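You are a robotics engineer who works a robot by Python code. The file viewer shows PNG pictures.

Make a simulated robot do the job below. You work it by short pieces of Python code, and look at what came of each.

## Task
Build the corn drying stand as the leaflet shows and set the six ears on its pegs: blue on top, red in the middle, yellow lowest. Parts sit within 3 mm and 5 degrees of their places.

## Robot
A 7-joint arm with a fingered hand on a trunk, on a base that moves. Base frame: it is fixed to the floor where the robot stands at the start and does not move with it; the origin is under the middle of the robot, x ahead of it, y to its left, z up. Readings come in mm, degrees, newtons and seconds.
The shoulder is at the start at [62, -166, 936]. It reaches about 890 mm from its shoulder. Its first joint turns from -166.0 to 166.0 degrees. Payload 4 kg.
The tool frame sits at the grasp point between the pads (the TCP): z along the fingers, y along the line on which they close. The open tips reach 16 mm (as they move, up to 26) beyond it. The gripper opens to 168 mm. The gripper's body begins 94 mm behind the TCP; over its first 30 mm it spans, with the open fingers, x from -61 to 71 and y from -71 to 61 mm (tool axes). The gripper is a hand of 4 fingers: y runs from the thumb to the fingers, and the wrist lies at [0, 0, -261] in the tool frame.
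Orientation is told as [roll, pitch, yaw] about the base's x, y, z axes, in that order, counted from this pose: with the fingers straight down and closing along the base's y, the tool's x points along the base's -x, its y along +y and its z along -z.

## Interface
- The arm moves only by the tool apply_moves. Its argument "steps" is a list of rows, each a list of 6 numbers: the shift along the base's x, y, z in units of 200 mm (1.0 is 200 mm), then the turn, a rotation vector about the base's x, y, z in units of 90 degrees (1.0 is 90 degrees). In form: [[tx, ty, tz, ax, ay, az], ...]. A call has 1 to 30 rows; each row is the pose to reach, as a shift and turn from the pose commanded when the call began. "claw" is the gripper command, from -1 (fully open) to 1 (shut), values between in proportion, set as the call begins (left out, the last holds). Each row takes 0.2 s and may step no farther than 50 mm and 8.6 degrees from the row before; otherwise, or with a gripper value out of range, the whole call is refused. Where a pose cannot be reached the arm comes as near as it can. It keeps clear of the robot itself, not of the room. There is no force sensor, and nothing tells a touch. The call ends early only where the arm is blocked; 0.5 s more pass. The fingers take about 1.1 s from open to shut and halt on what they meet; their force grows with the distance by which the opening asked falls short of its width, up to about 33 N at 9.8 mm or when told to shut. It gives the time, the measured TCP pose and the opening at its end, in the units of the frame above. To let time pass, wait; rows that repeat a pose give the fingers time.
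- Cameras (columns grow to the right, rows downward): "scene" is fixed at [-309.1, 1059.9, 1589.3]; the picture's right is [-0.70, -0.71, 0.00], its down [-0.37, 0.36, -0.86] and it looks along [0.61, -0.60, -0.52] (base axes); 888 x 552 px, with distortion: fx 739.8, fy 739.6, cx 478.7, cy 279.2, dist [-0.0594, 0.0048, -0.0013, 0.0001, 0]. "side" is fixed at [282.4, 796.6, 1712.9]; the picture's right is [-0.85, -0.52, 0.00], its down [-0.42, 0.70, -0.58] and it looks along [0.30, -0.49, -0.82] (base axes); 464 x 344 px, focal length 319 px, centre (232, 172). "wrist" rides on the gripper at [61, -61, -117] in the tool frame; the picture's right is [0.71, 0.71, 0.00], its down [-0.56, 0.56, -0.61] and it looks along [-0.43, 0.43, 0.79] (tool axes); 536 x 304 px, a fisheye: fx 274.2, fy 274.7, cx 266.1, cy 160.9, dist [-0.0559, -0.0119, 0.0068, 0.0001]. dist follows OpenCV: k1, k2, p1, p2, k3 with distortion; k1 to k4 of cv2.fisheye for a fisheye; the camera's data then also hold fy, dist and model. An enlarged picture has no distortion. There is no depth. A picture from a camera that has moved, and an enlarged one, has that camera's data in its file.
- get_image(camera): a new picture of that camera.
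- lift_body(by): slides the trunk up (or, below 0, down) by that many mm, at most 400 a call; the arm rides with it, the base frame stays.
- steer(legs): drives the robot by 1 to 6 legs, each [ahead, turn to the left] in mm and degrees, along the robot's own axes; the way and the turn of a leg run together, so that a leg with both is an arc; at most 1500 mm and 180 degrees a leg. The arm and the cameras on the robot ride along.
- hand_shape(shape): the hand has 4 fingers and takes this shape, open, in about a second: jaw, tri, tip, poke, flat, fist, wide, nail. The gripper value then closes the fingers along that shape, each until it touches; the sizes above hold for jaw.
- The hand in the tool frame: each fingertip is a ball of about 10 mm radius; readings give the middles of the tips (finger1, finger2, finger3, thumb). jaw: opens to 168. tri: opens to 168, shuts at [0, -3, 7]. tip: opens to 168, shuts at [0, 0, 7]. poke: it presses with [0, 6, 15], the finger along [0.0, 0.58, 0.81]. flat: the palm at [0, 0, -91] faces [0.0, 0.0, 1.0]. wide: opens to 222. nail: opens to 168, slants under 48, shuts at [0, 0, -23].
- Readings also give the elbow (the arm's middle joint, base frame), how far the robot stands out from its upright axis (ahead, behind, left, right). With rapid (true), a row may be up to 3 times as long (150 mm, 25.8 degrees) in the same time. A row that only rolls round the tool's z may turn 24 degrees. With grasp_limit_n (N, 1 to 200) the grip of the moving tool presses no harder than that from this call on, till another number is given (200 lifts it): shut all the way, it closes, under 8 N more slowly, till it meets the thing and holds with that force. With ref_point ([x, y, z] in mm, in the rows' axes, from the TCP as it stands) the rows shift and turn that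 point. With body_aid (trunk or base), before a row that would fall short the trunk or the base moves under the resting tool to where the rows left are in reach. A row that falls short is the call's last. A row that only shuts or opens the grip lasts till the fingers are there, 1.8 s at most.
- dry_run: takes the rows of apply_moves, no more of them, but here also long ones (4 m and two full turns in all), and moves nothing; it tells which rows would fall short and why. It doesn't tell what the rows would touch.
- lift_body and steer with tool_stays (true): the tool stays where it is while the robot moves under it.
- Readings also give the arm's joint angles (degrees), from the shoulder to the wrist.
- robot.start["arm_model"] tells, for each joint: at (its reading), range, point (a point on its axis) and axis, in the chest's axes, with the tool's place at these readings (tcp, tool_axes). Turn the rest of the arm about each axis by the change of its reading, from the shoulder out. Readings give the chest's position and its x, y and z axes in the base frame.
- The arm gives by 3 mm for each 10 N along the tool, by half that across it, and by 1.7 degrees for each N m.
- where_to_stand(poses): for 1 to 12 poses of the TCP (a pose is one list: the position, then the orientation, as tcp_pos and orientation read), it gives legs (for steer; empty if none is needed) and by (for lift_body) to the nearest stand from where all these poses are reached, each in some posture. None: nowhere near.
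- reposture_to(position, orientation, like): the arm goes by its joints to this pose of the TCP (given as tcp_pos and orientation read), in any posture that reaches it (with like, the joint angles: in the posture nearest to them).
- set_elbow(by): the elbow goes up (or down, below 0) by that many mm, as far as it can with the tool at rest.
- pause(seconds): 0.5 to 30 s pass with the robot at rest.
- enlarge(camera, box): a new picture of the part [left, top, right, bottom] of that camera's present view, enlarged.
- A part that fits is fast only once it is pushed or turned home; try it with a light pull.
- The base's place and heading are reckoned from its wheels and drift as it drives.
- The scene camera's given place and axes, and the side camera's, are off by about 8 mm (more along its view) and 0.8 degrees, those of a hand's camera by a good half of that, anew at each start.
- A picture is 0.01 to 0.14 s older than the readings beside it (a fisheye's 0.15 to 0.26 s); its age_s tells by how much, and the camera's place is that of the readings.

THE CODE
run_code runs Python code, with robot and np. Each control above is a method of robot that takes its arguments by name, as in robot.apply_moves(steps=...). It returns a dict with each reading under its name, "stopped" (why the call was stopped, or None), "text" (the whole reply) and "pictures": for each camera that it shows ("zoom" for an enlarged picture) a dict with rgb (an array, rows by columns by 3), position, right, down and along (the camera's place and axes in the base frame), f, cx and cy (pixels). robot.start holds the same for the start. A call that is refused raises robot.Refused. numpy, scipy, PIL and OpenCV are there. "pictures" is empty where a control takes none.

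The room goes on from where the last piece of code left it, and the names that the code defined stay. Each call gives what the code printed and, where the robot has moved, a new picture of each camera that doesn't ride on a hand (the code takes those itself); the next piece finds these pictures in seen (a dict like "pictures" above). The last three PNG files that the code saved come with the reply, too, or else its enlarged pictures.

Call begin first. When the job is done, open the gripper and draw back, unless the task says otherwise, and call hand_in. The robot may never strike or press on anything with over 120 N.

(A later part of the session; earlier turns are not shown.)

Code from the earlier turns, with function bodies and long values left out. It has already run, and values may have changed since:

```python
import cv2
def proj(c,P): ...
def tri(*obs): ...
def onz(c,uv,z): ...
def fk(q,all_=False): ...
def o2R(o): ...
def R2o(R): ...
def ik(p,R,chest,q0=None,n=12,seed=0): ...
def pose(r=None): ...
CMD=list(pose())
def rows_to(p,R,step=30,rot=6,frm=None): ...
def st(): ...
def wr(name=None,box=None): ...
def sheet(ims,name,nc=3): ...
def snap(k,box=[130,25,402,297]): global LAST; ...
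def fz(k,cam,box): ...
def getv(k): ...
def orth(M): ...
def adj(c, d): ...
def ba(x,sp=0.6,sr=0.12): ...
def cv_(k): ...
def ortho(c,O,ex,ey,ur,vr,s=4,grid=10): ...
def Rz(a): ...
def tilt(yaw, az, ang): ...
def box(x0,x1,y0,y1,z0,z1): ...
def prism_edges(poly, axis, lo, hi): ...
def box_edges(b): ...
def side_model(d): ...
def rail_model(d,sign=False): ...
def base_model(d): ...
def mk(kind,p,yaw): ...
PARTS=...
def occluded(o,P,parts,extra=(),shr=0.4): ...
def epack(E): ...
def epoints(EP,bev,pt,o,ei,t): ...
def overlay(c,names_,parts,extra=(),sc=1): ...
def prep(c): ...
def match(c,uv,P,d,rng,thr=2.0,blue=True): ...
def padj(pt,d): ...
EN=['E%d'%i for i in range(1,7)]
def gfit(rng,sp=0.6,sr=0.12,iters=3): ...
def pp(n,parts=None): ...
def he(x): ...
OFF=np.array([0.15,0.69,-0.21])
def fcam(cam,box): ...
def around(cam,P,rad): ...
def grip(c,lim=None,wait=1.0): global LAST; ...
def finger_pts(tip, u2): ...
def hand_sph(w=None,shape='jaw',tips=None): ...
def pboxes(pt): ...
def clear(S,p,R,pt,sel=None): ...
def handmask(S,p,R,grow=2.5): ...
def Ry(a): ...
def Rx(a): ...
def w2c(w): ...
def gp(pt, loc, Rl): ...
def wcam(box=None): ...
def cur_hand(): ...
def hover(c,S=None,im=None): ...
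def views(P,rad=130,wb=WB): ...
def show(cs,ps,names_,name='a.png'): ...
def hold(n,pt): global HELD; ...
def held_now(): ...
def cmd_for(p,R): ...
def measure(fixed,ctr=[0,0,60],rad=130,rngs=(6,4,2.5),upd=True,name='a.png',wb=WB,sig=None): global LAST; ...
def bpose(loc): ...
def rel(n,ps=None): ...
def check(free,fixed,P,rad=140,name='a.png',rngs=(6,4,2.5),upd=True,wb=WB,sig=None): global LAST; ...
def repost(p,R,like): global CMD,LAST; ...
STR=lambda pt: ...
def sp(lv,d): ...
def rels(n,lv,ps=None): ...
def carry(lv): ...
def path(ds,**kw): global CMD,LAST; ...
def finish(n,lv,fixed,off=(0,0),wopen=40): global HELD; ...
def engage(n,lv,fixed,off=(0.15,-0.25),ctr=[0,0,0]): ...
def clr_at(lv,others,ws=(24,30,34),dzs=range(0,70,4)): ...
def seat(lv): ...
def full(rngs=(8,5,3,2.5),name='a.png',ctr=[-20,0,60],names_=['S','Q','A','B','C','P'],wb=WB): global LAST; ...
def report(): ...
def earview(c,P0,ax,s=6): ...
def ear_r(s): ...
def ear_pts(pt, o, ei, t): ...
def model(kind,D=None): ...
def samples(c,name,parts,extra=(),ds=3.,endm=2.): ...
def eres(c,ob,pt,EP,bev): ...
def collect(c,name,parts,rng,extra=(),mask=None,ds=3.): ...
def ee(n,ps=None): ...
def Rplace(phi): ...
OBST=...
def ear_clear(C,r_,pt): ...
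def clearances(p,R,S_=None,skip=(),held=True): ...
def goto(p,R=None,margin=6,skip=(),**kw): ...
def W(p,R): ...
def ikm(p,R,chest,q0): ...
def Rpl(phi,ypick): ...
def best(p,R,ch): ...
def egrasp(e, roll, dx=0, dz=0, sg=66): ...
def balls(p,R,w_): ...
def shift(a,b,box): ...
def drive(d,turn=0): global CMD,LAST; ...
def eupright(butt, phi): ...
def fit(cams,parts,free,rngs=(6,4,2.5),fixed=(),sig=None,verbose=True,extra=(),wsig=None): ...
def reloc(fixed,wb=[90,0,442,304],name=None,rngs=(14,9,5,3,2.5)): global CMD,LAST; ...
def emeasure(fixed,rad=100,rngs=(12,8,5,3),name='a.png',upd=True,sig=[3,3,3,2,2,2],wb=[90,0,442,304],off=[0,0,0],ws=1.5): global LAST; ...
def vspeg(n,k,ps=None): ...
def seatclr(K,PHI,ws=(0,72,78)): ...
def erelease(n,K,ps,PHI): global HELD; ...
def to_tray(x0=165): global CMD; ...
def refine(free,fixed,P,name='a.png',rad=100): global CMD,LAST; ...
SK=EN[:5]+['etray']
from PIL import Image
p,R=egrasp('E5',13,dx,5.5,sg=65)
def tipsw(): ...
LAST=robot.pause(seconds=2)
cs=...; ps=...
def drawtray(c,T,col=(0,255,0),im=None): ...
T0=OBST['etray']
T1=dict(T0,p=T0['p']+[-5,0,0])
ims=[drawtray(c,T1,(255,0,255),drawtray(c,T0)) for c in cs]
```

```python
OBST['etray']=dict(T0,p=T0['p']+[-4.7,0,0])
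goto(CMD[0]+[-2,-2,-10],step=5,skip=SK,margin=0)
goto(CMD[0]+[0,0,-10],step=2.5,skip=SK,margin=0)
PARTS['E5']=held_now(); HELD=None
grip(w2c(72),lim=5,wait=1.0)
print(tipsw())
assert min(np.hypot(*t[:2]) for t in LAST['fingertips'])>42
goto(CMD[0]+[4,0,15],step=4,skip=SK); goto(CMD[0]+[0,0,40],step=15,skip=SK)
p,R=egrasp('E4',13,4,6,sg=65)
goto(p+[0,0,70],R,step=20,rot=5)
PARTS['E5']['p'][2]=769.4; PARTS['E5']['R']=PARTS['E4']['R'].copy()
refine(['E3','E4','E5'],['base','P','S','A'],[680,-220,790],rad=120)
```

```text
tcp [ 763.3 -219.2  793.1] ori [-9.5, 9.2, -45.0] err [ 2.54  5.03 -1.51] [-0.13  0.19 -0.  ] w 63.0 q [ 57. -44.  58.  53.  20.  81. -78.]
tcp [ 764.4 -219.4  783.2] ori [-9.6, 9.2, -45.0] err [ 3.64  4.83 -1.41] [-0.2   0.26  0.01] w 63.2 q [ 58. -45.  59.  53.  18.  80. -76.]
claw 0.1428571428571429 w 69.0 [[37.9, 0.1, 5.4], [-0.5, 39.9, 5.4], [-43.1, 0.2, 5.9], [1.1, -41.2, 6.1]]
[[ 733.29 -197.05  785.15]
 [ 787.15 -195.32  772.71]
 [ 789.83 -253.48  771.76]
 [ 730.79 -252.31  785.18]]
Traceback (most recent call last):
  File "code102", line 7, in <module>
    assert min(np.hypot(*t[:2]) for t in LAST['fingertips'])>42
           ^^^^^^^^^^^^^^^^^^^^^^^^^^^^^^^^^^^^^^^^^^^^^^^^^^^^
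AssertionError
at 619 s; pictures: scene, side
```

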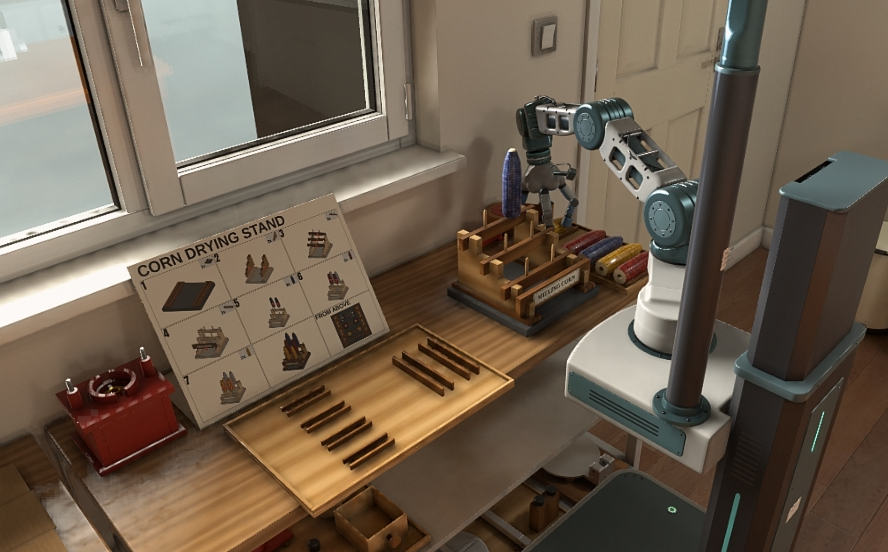

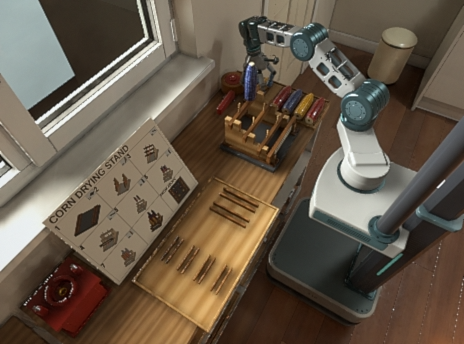

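```python
grip(w2c(82),lim=5,wait=1.2)
print(tipsw())
assert min(np.hypot(*t[:2]) for t in LAST['fingertips'])>45
goto(CMD[0]+[3,0,15],step=4,skip=SK); goto(CMD[0]+[0,0,40],step=15,skip=SK)
grip(w2c(70),lim=5,wait=.5)
p,R=egrasp('E4',13,4,6,sg=65)
goto(p+[0,0,70],R,step=20,rot=5)
PARTS['E5']['p'][2]=769.4; PARTS['E5']['R']=PARTS['E4']['R'].copy()
refine(['E3','E4','E5'],['base','P','S','A'],[680,-220,790],rad=120)
```

```text
claw 0.023809523809523836 w 81.5 [[50.5, 0.4, 7.0], [0.0, 50.2, 6.2], [-50.3, 0.3, 7.0], [-0.1, -49.9, 6.2]]
[[ 724.33 -188.05  785.55]
 [ 793.62 -187.59  770.37]
 [ 794.68 -258.44  769.53]
 [ 725.69 -259.38  786.28]]
tcp [ 765.5 -218.3  798.5] ori [-9.5, 9.2, -45.0] err [ 1.74  5.93 -1.11] [-0.13  0.19 -0.  ] w 81.6 q [ 56. -43.  58.  53.  21.  82. -79.]
tcp [ 766.1 -220.2  838.4] ori [-9.4, 9.2, -45.0] err [ 2.34  4.03 -1.21] [-0.06  0.12 -0.02] w 81.6 q [ 46. -31.  51.  56.  32.  84. -91.]
claw 0.16666666666666663 w 70.0 [[43.9, 0.0, 7.1], [0.3, 44.2, 5.7], [-43.5, 0.4, 6.2], [-0.1, -44.7, 7.1]]
tcp [ 657.1 -217.4  850.5] ori [-9.5, 9.2, -44.4] err [ 1.85  4.54 -1.31] [-0.13  0.19  0.21] w 70.4 q [ 80. -68.  39.  76.  14.  78. -71.]
n 1649 med 0.30 inl 0.90
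  E3 [ 598.94 -157.18  769.62] moved [ 1.57  0.72  0.14 -0.04 -0.04  0.19] sd [0.19 0.26 0.12 0.08 1.   0.12]
  E4 [ 649.16 -156.11  769.19] moved [ 0.55  0.27 -0.04 -0.01 -0.02 -0.37] sd [0.25 0.42 0.14 0.08 1.   0.16]
  E5 [ 757.2  -157.63  769.39] moved [ 0.96 -2.02 -0.01  0.01  0.01 -0.97] sd [0.66 0.73 0.14 0.1  1.   0.41]
  wrist [ 0.3  -0.64  1.46  0.04  0.01  0.21] sd [0.61 0.44 0.32 0.11 0.11 0.11]
hand shift [-0.07  0.35 -1.64] turn [ 0.1   0.05 -0.19]
E3 butt [ 598.94 -157.18  769.62] axis [  0.6 -57.3   0.3]
E4 butt [ 649.16 -156.11  769.19] axis [  0.8 -57.3   0. ]
E5 butt [ 757.2  -157.63  769.39] axis [  0.2 -57.3   0. ]
at 627 s; pictures: scene, side, a.png
```

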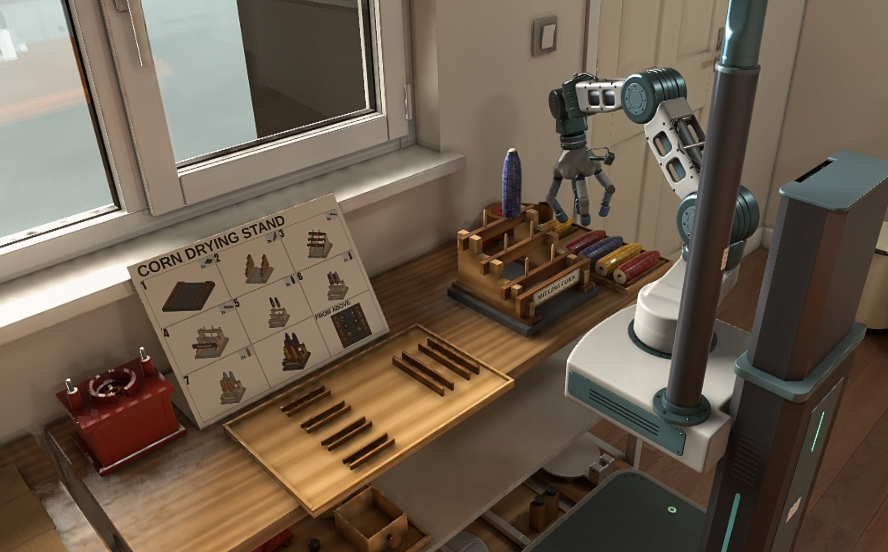

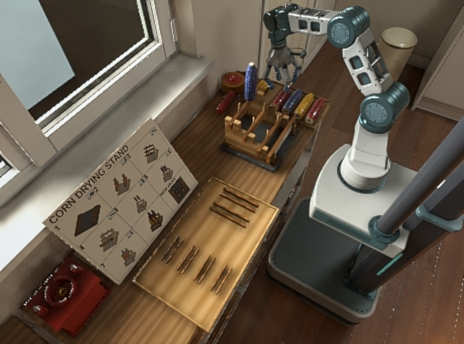

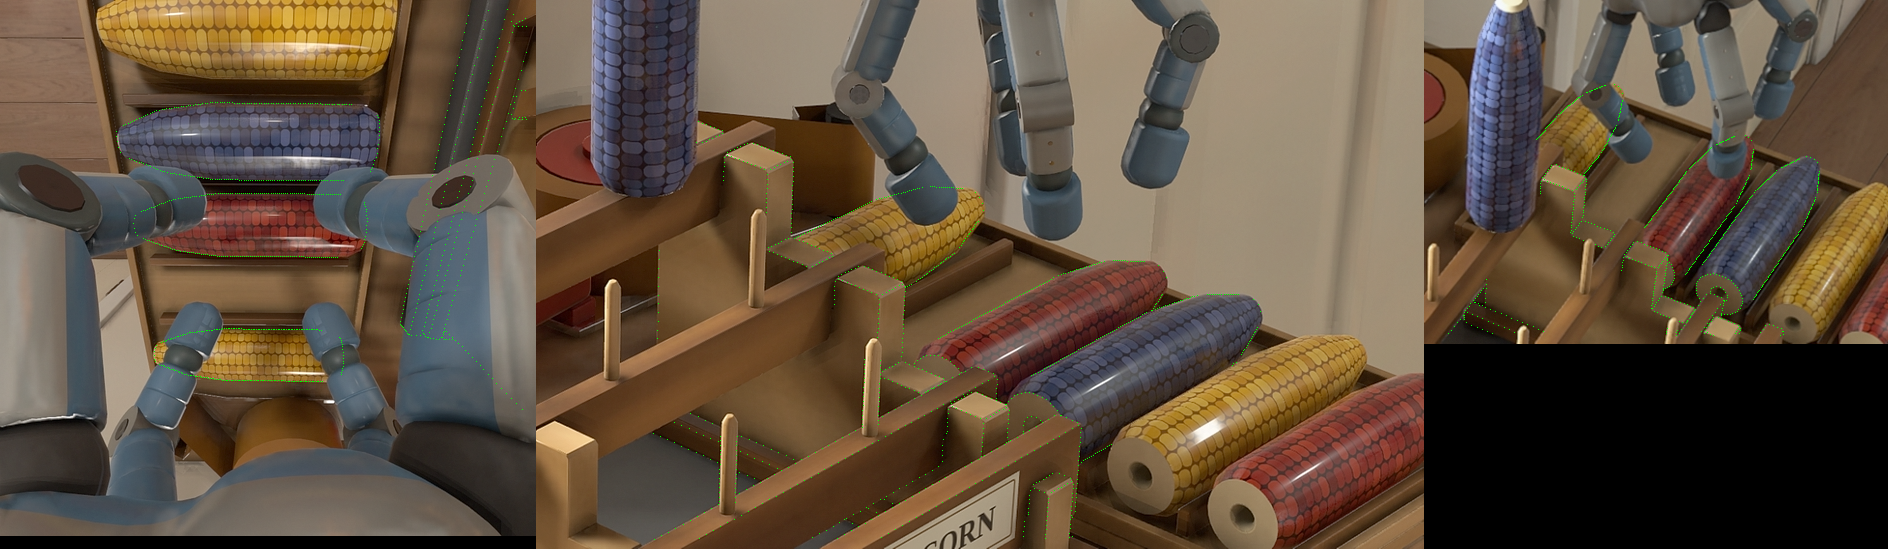

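```python
def eplan(e,nb=None,side=1,far=(32.5,1.0),sg=65):
    # side: sign of x of the free side; nb: neighbour on the other side
    mid=lambda n:(PARTS[n]['p']+PARTS[n]['R'][:,2]*65)[0]
    if nb is None: near=np.array([-far[0],far[1]])
    else:
        g=min(abs(mid(e)-mid(nb))/2,28.5); near=np.array([-g,np.sqrt(29.8**2-g*g)])
    f=np.array(far); d=f-near; roll=np.degrees(np.arctan2(-d[1],d[0]))*side; c=(f+near)/2
    rho=np.linalg.norm(d)/2*np.sqrt(2); w=2*(rho-9.3)
    print('near',near,'roll %.1f'%roll,'centre',c,'w %.1f'%w)
    p,R=egrasp(e,roll,c[0]*side,c[1],sg=sg); return p,R,w
def testlift(e,h=8):
    global LAST
    hold(e,PARTS[e]); w0=wcam([190,90,350,230])
    goto(CMD[0]+[0,0,h],step=3,skip=SK,margin=0)
    LAST=robot.pause(seconds=.5); w1=wcam([190,90,350,230])
    LAST=robot.pause(seconds=1.5); w2=wcam([190,90,350,230])
    print(shift(w0,w1,(200,200,340,340)),shift(w1,w2,(200,200,340,340)))
    print(LAST['gripper_width'],LAST['fingertips'])
    Image.fromarray(np.hstack([w0['rgb'],w1['rgb'],w2['rgb']])).save('b.png')
p,R,w=eplan('E4','E3',1)
grip(w2c(w),lim=5,wait=.8)
goto(p+[0,0,20],R,step=12,skip=SK)
goto(p+[0,0,6],R,step=3,skip=SK)
refine(['E3','E4'],['base','P','S','A','E5'],[660,-220,790],rad=100)
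p,R,w=eplan('E4','E3',1)
goto(p,R,step=1.5,skip=SK)
LAST=robot.pause(seconds=.5); print(tipsw())
```

```text
near [-25.22  15.88] roll 14.5 centre [3.64 8.44] w 65.7
claw 0.21792973449104414 w 65.8 [[42.4, 0.2, 7.6], [-0.1, 41.7, 6.2], [-41.2, -0.6, 6.4], [0.7, -41.9, 6.5]]
tcp [ 658.  -217.6  806. ] ori [-10.3, 10.2, -45.1] err [2.82 4.12 1.82] [0.04 0.   0.02] w 65.8 q [ 81. -69.  45.  75.  11.  74. -68.]
tcp [ 657.7 -218.2  790.5] ori [-10.3, 10.2, -45.2] err [2.52 3.52 0.32] [ 0.04  0.   -0.08] w 65.8 q [ 81. -69.  46.  75.  10.  72. -67.]
n 1231 med 0.33 inl 0.88
  E3 [ 598.72 -157.15  769.69] moved [-0.22  0.03  0.07 -0.01 -0.01  0.04] sd [0.19 0.24 0.12 0.07 1.   0.12]
  E4 [ 648.94 -155.79  769.18] moved [-0.22  0.31 -0.01 -0.01 -0.02  0.19] sd [0.25 0.42 0.14 0.09 1.   0.21]
  wrist [-0.65  0.73 -0.45  0.01 -0.03  0.25] sd [0.51 0.35 0.28 0.1  0.11 0.14]
hand shift [ 0.47 -0.69  0.7 ] turn [ 0.07  0.01 -0.24]
E3 butt [ 598.72 -157.15  769.69] axis [  0.6 -57.3   0.3]
E4 butt [ 648.94 -155.79  769.18] axis [  1.  -57.3   0.1]
near [-25.3   15.75] roll 14.3 centre [3.6  8.37] w 65.8
tcp [ 657.7 -215.8  784.3] ori [-10.5, 10.1, -45.1] err [2.59 5.58 0.17] [-0.17  0.22 -0.13] w 65.9 q [ 81. -69.  47.  76.  10.  71. -66.]
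[[ 623.96 -191.1   783.93]
 [ 681.86 -190.81  770.6 ]
 [ 682.   -249.79  770.62]
 [ 625.81 -251.04  784.86]]
at 633 s; pictures: scene, side, a.png
```

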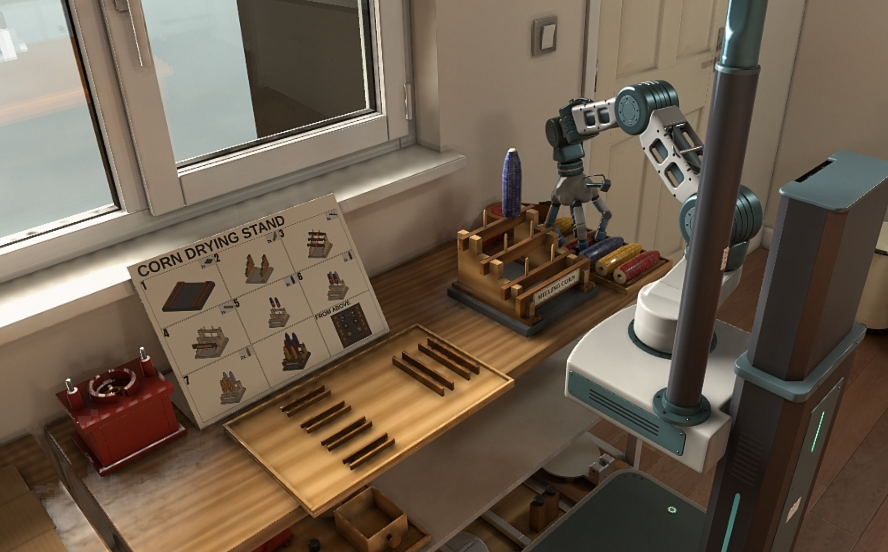

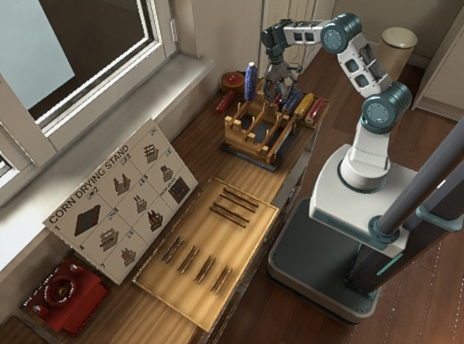

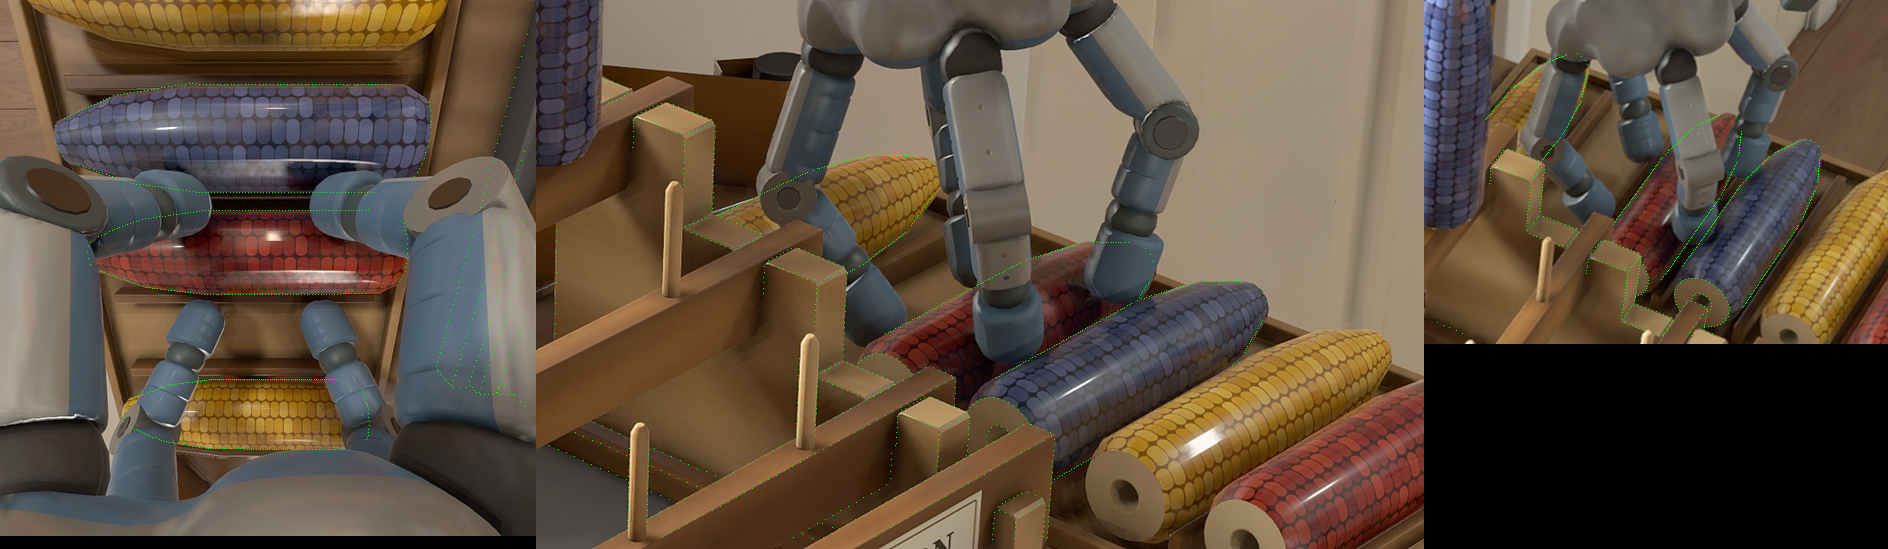

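```python
goto(CMD[0]+[-.5,0,-1],step=1,skip=SK)
grip(1,lim=5,wait=1); grip(1,lim=10,wait=.5); print(tipsw())
testlift('E4')
```

```text
tcp [ 657.7 -215.6  783.9] ori [-10.2, 9.9, -45.2] err [3.09 5.78 0.77] [-0.1  -0.14 -0.29] w 66.8 q [ 82. -69.  47.  76.  10.  71. -66.]
claw 1 w 58.5 [[38.5, 0.0, 6.5], [0.0, 35.1, 6.0], [-34.5, 0.5, 5.8], [0.3, -38.9, 5.8]]
claw 1 w 58.8 [[38.4, -0.3, 6.4], [0.0, 34.1, 5.9], [-32.9, 0.9, 5.0], [0.0, -37.9, 6.1]]
[[ 626.21 -194.24  783.48]
 [ 676.25 -196.21  771.24]
 [ 677.07 -242.94  772.16]
 [ 627.75 -247.96  783.63]]
tcp [ 657.1 -216.5  788.9] ori [-10.3, 10.2, -45.0] err [ 2.49  4.88 -2.23] [ 0.04  0.15 -0.07] w 58.5 q [ 81. -69.  46.  76.  10.  72. -66.]
((-0.8930449800395763, -0.9895818847547844), 0.4196506002802908) ((-0.009563506217574513, -0.5861491337684726), 0.47674305277106205)
58.1 [[38.4, -0.3, 6.4], [0.0, 34.1, 5.9], [-32.9, 0.9, 5.0], [0.0, -37.9, 6.1]]
at 640 s; pictures: scene, side, b.png
```

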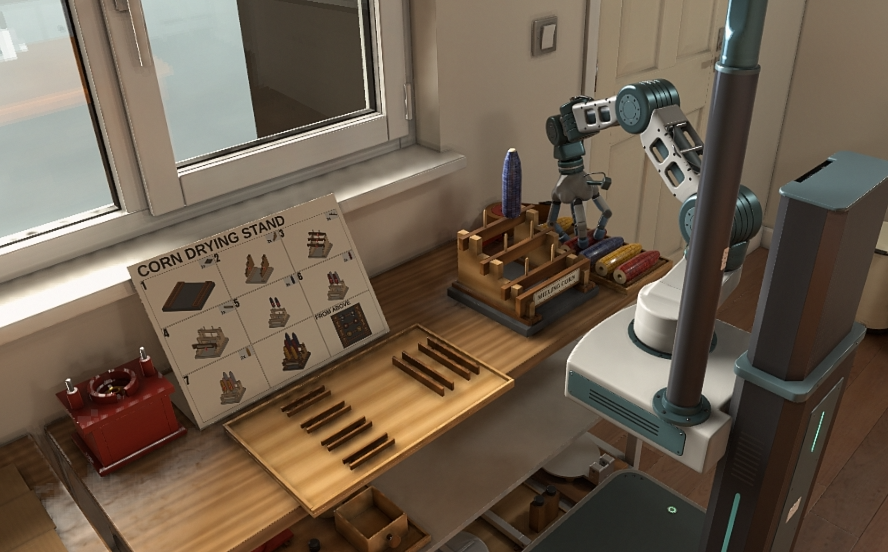

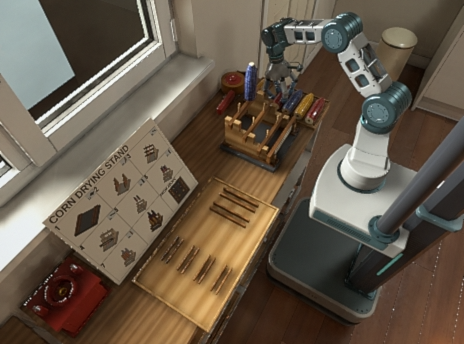

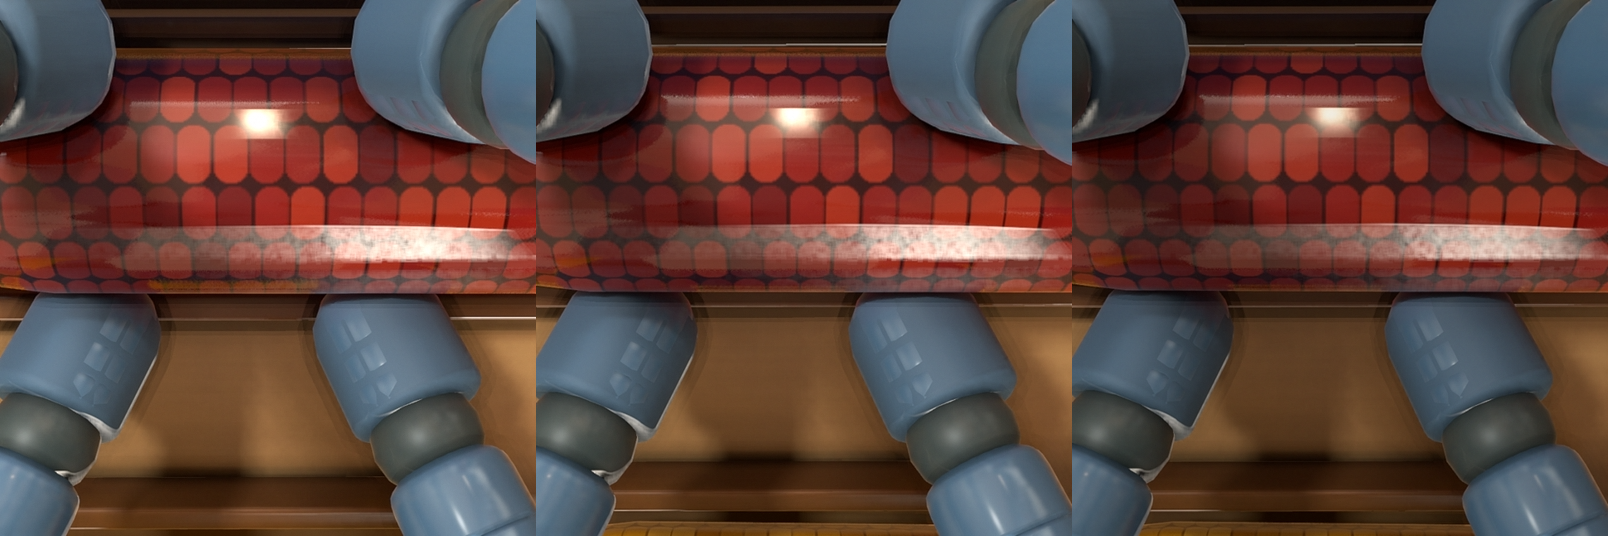

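```python
def about_ear(dR,dp):
    pt=held_now(); c=pt['p']+pt['R'][:,2]*65-OFF
    return c+np.array(dp)+dR@(CMD[0]-c),dR@CMD[1]
goto(CMD[0]+[0,0,18],step=5,skip=SK,margin=0)
p,R=about_ear(Rz(1)@Ry(-30)@Rz(-1),[53,0,0])
goto(p,R,step=10,rot=5,skip=['etray','E4'],margin=2)
ps,cs=emeasure(['base','P','A','E5','E3'],rad=100)
print(ps['E4']['p'],np.degrees(ps['E4']['R'][:,2]),tipsw())
```

```text
tcp [ 656.1 -217.1  808.1] ori [-10.3, 10.1, -45.0] err [ 1.49  4.28 -1.03] [-0.03  0.08 -0.07] w 58.1 q [ 81. -68.  44.  76.  11.  74. -68.]
tcp [ 701.7 -216.7  808.4] ori [10.9, -10.8, -45.3] err [ 1.55  4.81 -1.25] [-0.08  0.39 -0.26] w 58.2 q [ 99. -83.  36.  89.  -5.  40. -57.]
n 945 med 0.47 inl 0.75
  E4 [ 703.07 -157.73  793.21] moved [ 1.09 -1.93 -1.98  0.33  0.   -0.5 ] sd [0.51 0.76 0.49 0.22 2.   0.35]
  wrist [0.51 0.27 1.53 0.1  0.   0.16] sd [0.69 0.49 0.22 0.17 0.13 0.13]
in hand: s at TCP 63.0 axis point [ 0.97 -0.9  16.81] tips [38.4, 33.3, 32.6, 37.9]
[ 703.07 -157.73  793.21] [  0.46 -57.29  -0.29] [[ 675.22 -194.31  795.88]
 [ 723.92 -196.65  810.17]
 [ 724.8  -243.31  809.35]
 [ 676.61 -248.03  796.32]]
at 644 s; pictures: scene, side, a.png
```

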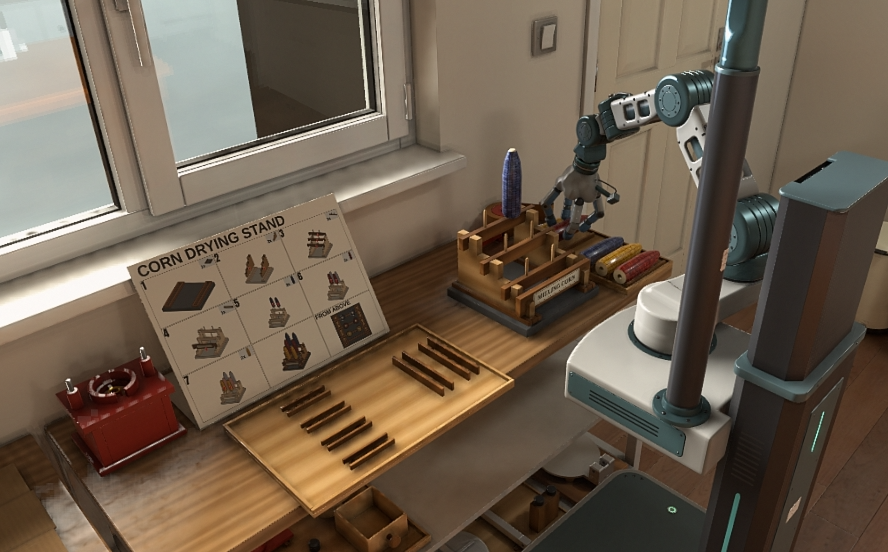

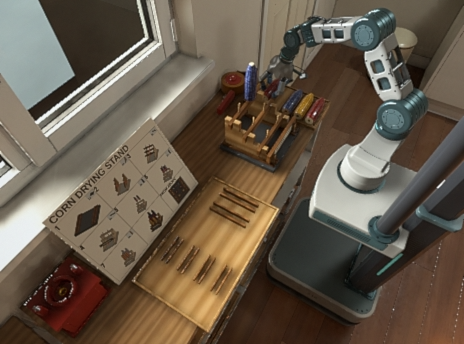

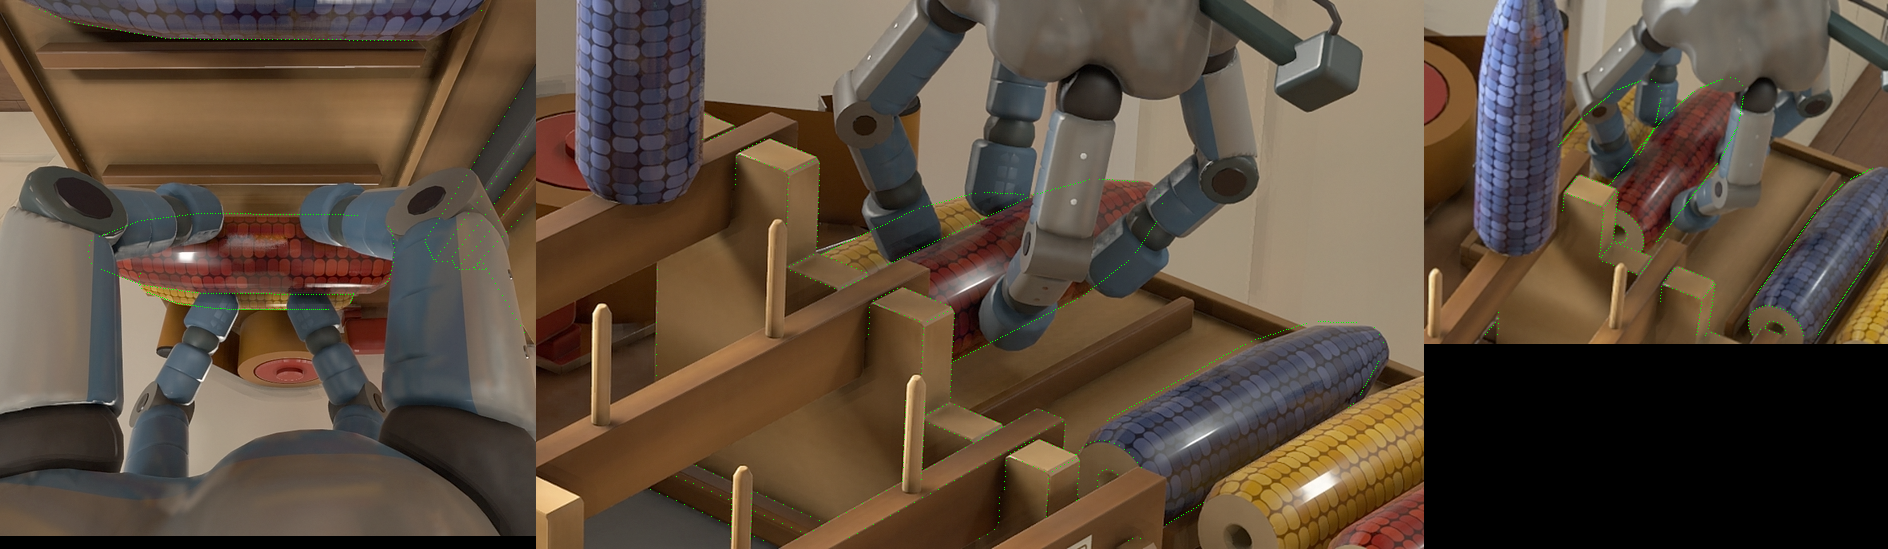

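```python
goto(CMD[0]+[0,0,-14],step=5,skip=SK,margin=0)
goto(CMD[0]+[0,0,-10],step=2.5,skip=SK,margin=0)
PARTS['E4']=held_now(); HELD=None
grip(w2c(78),lim=5,wait=1.2)
print(tipsw())
assert min(np.hypot(*t[:2]) for t in LAST['fingertips'])>43
goto(CMD[0]+[-3,0,15],step=4,skip=SK); goto(CMD[0]+[0,0,40],step=15,skip=SK)
PARTS['E4']['p'][2]=769.4; PARTS['E4']['R']=PARTS['E3']['R'].copy()
p,R,w=eplan('E3','E2',1)
grip(w2c(w),lim=5,wait=.5)
goto(p+[0,0,60],R,step=20,rot=5)
refine(['E2','E3','E4'],['base','P','S','A'],[620,-220,790],rad=120)
```

```text
tcp [ 702.2 -215.2  794.5] ori [10.9, -10.8, -45.4] err [ 2.05  6.31 -1.15] [-0.08  0.39 -0.36] w 58.2 q [ 99. -83.  38.  89.  -5.  38. -57.]
tcp [ 702.8 -216.8  784.8] ori [10.9, -10.8, -45.3] err [ 2.65  4.71 -0.85] [-0.08  0.39 -0.26] w 58.0 q [ 98. -83.  39.  90.  -5.  37. -57.]
claw 0.0714285714285714 w 77.4 [[49.8, -0.2, 5.9], [0.7, 48.2, 7.2], [-48.9, 0.0, 7.1], [-0.3, -47.6, 6.8]]
[[ 667.26 -186.31  770.2 ]
 [ 733.98 -185.66  787.59]
 [ 736.1  -254.79  787.95]
 [ 670.53 -255.21  769.84]]
tcp [ 699.  -216.2  799.6] ori [10.8, -10.8, -45.3] err [ 1.85  5.31 -1.05] [-0.15  0.46 -0.28] w 77.3 q [101. -85.  38.  88.  -5.  39. -57.]
tcp [ 699.2 -215.6  840.1] ori [10.8, -10.8, -45.2] err [ 2.05  5.91 -0.55] [-0.15  0.46 -0.18] w 77.3 q [100. -84.  33.  87.  -6.  45. -56.]
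near [-27.15  12.28] roll 10.7 centre [2.67 6.64] w 67.3
claw 0.19931447285986625 w 66.3 [[42.6, 0.4, 7.3], [-0.5, 43.2, 7.0], [-42.8, 0.0, 6.8], [0.5, -43.7, 7.2]]
tcp [ 605.2 -217.   843.4] ori [-7.6, 7.5, -44.7] err [2.01 5.79 0.18] [-0.02 -0.04  0.15] w 66.2 q [ 92. -78.  33.  87.   8.  71. -66.]
n 1987 med 0.34 inl 0.87
  E2 [ 544.46 -157.82  769.25] moved [ 0.02 -0.03 -0.07 -0.01 -0.02  0.06] sd [0.16 0.22 0.12 0.08 1.   0.11]
  E3 [ 597.75 -156.2   769.61] moved [-0.97  0.94 -0.08  0.05  0.02 -0.75] sd [0.23 0.33 0.14 0.08 1.   0.15]
  E4 [ 703.28 -157.2   769.38] moved [ 0.21  0.53 -0.02  0.02  0.01 -0.72] sd [0.46 0.61 0.14 0.09 1.   0.3 ]
  wrist [ 0.87 -0.54  0.6  -0.02 -0.05  0.3 ] sd [0.56 0.42 0.28 0.1  0.11 0.1 ]
hand shift [-0.19  0.78 -0.77] turn [ 0.1  -0.01 -0.28]
E2 butt [ 544.46 -157.82  769.25] axis [  0.7 -57.3   0.1]
E3 butt [ 597.75 -156.2   769.61] axis [ -0.1 -57.3   0.2]
E4 butt [ 703.28 -157.2   769.38] axis [ -0.1 -57.3   0.2]
at 654 s; pictures: scene, side, a.png
```

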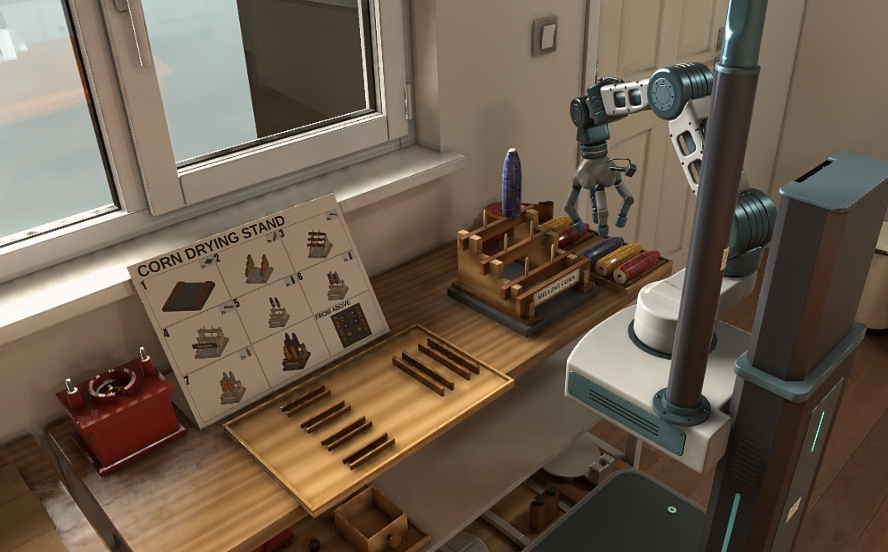

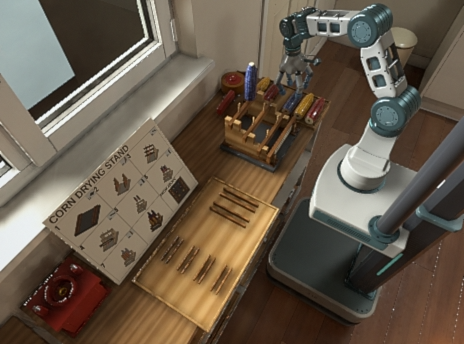

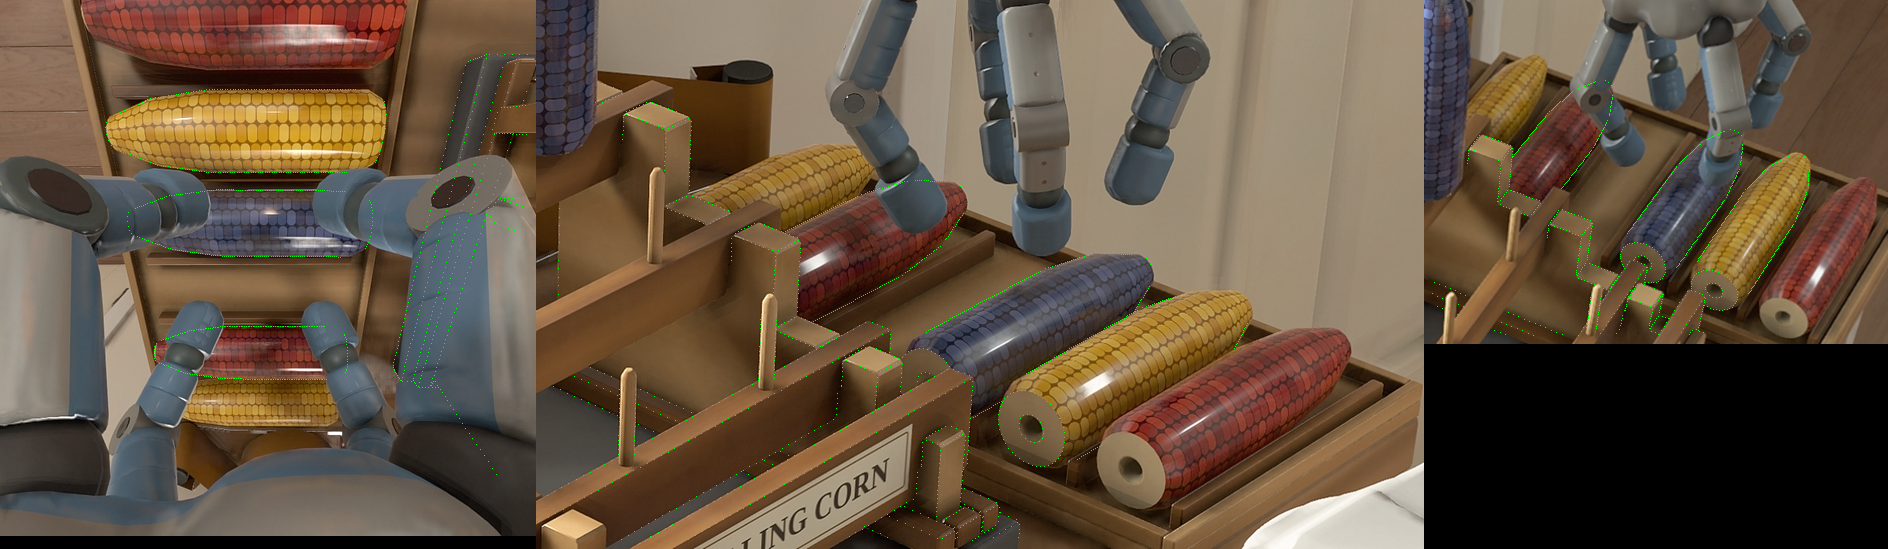

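```python
def eapproach(e,nb,side,fixed,deeper=1.0,free=None,sg=65):
    global LAST
    p,R,w=eplan(e,nb,side,sg=sg)
    if abs(w-LAST['gripper_width'])>3: grip(w2c(w),lim=5,wait=.8)
    goto(p+[0,0,20],R,step=12,skip=SK,quiet=True)
    goto(p+[0,0,7],R,step=3,skip=SK,quiet=True)
    refine(free or [x for x in (e,nb) if x],fixed,PARTS[e]['p']+[0,-62,20],rad=100)
    p,R,w=eplan(e,nb,side,sg=sg)
    goto(p+[0,0,-deeper],R,step=1.5,skip=SK)
    LAST=robot.pause(seconds=.5); print(tipsw())
eapproach('E3','E2',1,['base','P','S','A','E4'])
grip(1,lim=5,wait=1); grip(1,lim=8,wait=.5)
goto(CMD[0]+[0,0,3],step=1.5,skip=SK,quiet=True)
goto(CMD[0]+[5,0,0],step=1.5,skip=SK,quiet=True)
goto(CMD[0]+[0,0,-3],step=1.5,skip=SK,quiet=True)
grip(w2c(74),lim=5,wait=1.2); print(tipsw())
PARTS['E3']['p']=PARTS['E3']['p']+[5,0,0]
refine(['E2','E3'],['base','P','S','A','E4'],[600,-220,790],rad=100,name='b.png')
```

```text
near [-26.2  14.2] roll 12.7 centre [3.15 7.6 ] w 66.5
n 1444 med 0.37 inl 0.85
  E3 [ 597.72 -156.36  769.53] moved [-0.03 -0.16 -0.07  0.03 -0.    0.2 ] sd [0.22 0.32 0.14 0.09 1.   0.19]
  E2 [ 544.36 -157.82  769.21] moved [-0.1  -0.   -0.03 -0.01 -0.02 -0.03] sd [0.16 0.22 0.12 0.07 1.   0.1 ]
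  wrist [-0.63  0.6  -0.23 -0.01 -0.06  0.24] sd [0.49 0.35 0.29 0.11 0.11 0.14]
hand shift [ 0.44 -0.75  0.48] turn [ 0.05 -0.01 -0.24]
E3 butt [ 597.72 -156.36  769.53] axis [  0.1 -57.3   0.2]
E2 butt [ 544.36 -157.82  769.21] axis [  0.7 -57.3   0.1]
near [-26.36  13.9 ] roll 12.4 centre [3.07 7.45] w 66.6
tcp [ 604.5 -216.9  784.2] ori [-8.8, 8.6, -45.6] err [2.36 5.15 1.45] [-0.07 -0.08 -0.02] w 66.1 q [ 90. -77.  39.  88.   7.  65. -64.]
[[ 571.53 -191.    781.8 ]
 [ 630.92 -191.12  769.09]
 [ 630.44 -251.57  769.43]
 [ 570.58 -252.38  782.95]]
claw 1 w 55.9 [[37.6, -0.3, 6.6], [0.7, 37.0, 6.6], [-37.3, 0.0, 7.1], [0.0, -37.3, 6.9]]
claw 1 w 55.6 [[37.6, -0.3, 6.6], [0.4, 34.7, 5.9], [-36.9, -0.4, 6.5], [0.0, -37.3, 6.9]]
claw 0.11904761904761907 w 73.7 [[45.7, 0.3, 7.4], [-0.1, 46.1, 6.5], [-45.4, 0.2, 6.2], [-0.2, -46.4, 7.3]]
[[ 574.29 -188.88  782.19]
 [ 637.75 -188.78  769.2 ]
 [ 637.51 -253.27  769.59]
 [ 573.87 -254.36  782.4 ]]
n 1451 med 0.35 inl 0.89
  E2 [ 544.33 -157.83  769.19] moved [-0.03 -0.01 -0.02 -0.01 -0.01  0.04] sd [0.16 0.22 0.12 0.07 1.   0.1 ]
  E3 [ 602.7  -155.97  769.45] moved [-0.02  0.4  -0.08  0.03  0.01  0.28] sd [0.21 0.31 0.14 0.09 1.   0.18]
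  wrist [ 0.38  0.18 -0.4  -0.04 -0.05  0.34] sd [0.47 0.31 0.25 0.1  0.11 0.13]
hand shift [0.05 0.31 0.47] turn [ 0.11 -0.04 -0.33]
E2 butt [ 544.33 -157.83  769.19] axis [  0.7 -57.3   0.1]
E3 butt [ 602.7  -155.97  769.45] axis [  0.4 -57.3   0.2]
at 668 s; pictures: scene, side, a.png, b.png
```

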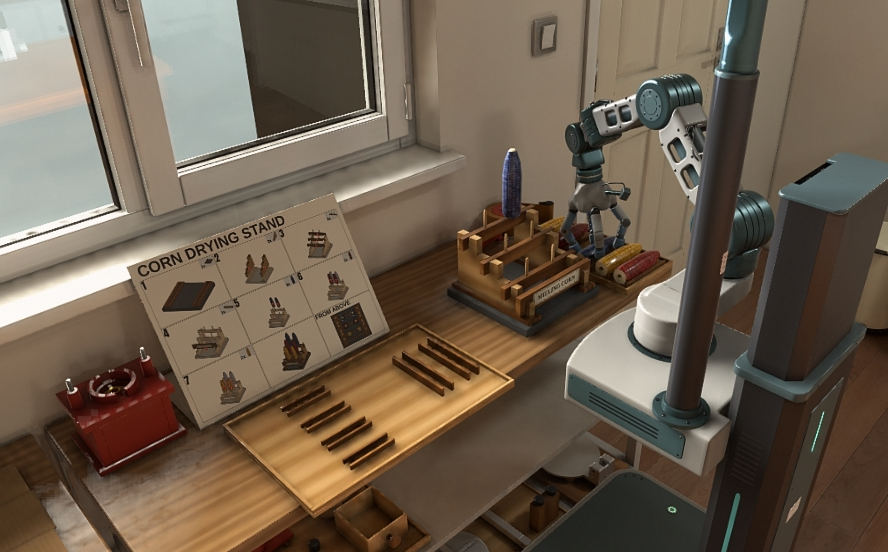

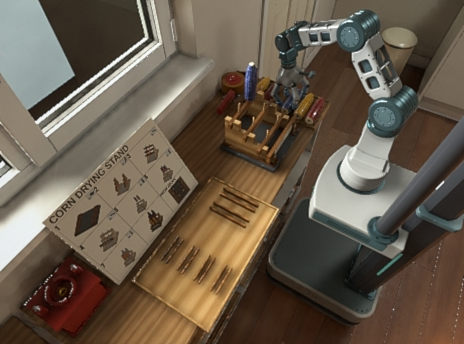

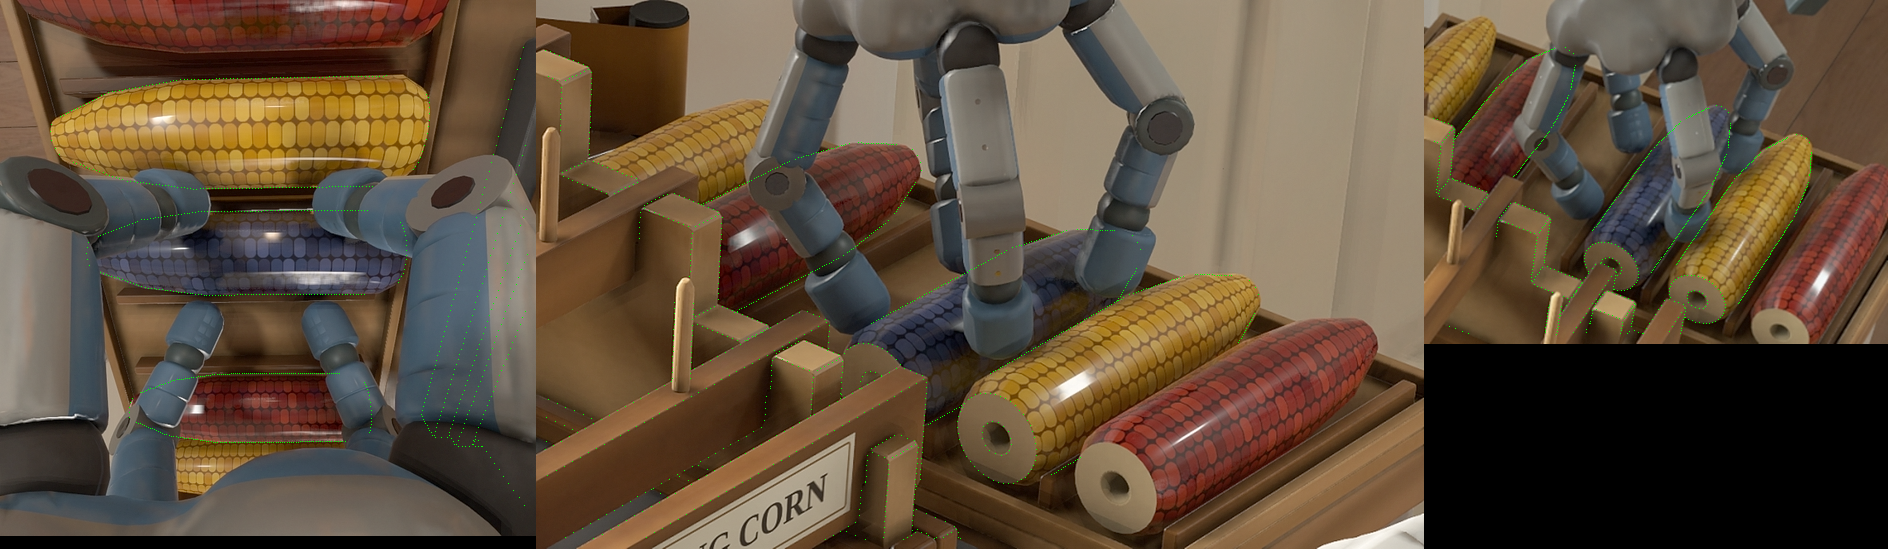

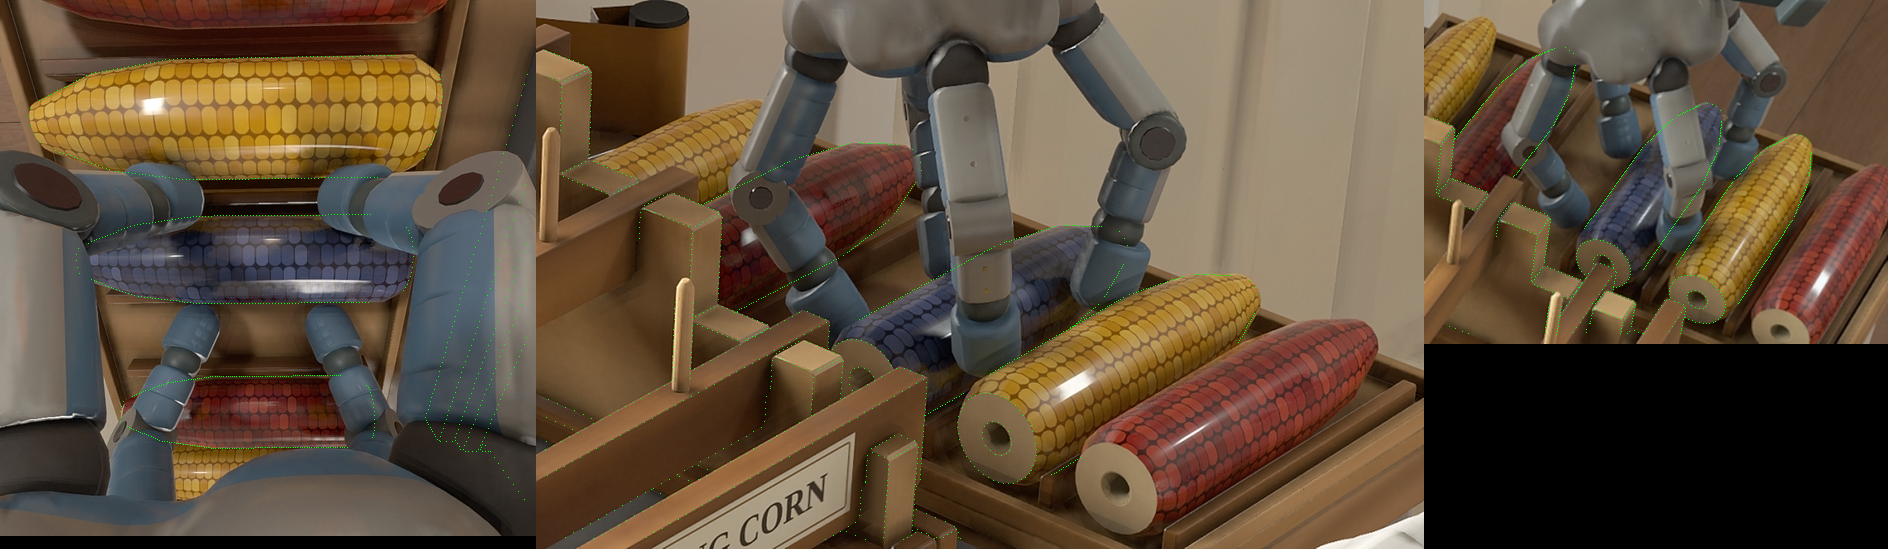

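```python
p,R,w=eplan('E3','E2',1)
goto(p+[0,0,1],R,step=1.5,rot=2,skip=SK)
grip(w2c(68),lim=5,wait=.8)
goto(p+[-.5,0,-1.5],R,step=1.5,rot=2,skip=SK)
LAST=robot.pause(seconds=.5); print(tipsw())
grip(1,lim=5,wait=1); grip(1,lim=10,wait=.5); print(tipsw())
testlift('E3')
```

```text
near [-28.5    8.71] roll 7.2 centre [2.   4.85] w 68.4
tcp [ 609.4 -217.   782.3] ori [-5.2, 4.9, -44.7] err [3.61 4.64 0.16] [-0.2  -0.06  0.16] w 73.2 q [ 94. -79.  36.  92.   4.  58. -62.]
claw 0.19047619047619047 w 68.2 [[44.6, -0.4, 7.2], [0.1, 44.1, 7.0], [-42.9, 0.2, 6.9], [0.6, -42.8, 5.8]]
tcp [ 608.4 -217.5  779.9] ori [-5.3, 5.1, -44.9] err [3.11 4.14 0.26] [-0.13  0.15 -0.03] w 68.8 q [ 94. -79.  37.  92.   4.  58. -62.]
[[ 572.77 -189.91  776.28]
 [ 635.23 -189.5   768.59]
 [ 635.01 -250.95  768.77]
 [ 574.46 -250.99  777.53]]
claw 1 w 60.9 [[39.1, 0.3, 6.5], [-0.9, 41.2, 6.6], [-41.7, 0.3, 6.7], [0.2, -38.9, 6.5]]
claw 1 w 60.8 [[38.1, -0.3, 6.1], [0.0, 39.6, 6.5], [-40.7, 0.6, 7.7], [0.2, -38.9, 6.5]]
[[ 577.56 -194.4   776.79]
 [ 632.22 -192.77  769.48]
 [ 633.63 -249.12  768.14]
 [ 577.37 -248.5   776.45]]
tcp [ 609.2 -216.4  786. ] ori [-5.2, 5.1, -44.9] err [ 3.91  5.24 -1.64] [-0.06  0.08 -0.04] w 59.3 q [ 93. -79.  36.  92.   4.  59. -62.]
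((-3.116855838316283, -10.87199765218989), 0.6468480170508961) ((0.40774810023809493, -0.2737127044287888), 0.821469227840871)
59.4 [[37.0, 0.4, 5.7], [-0.1, 38.3, 5.9], [-37.4, 0.1, 6.1], [-0.2, -36.4, 5.6]]
at 680 s; pictures: scene, side, b.png
```

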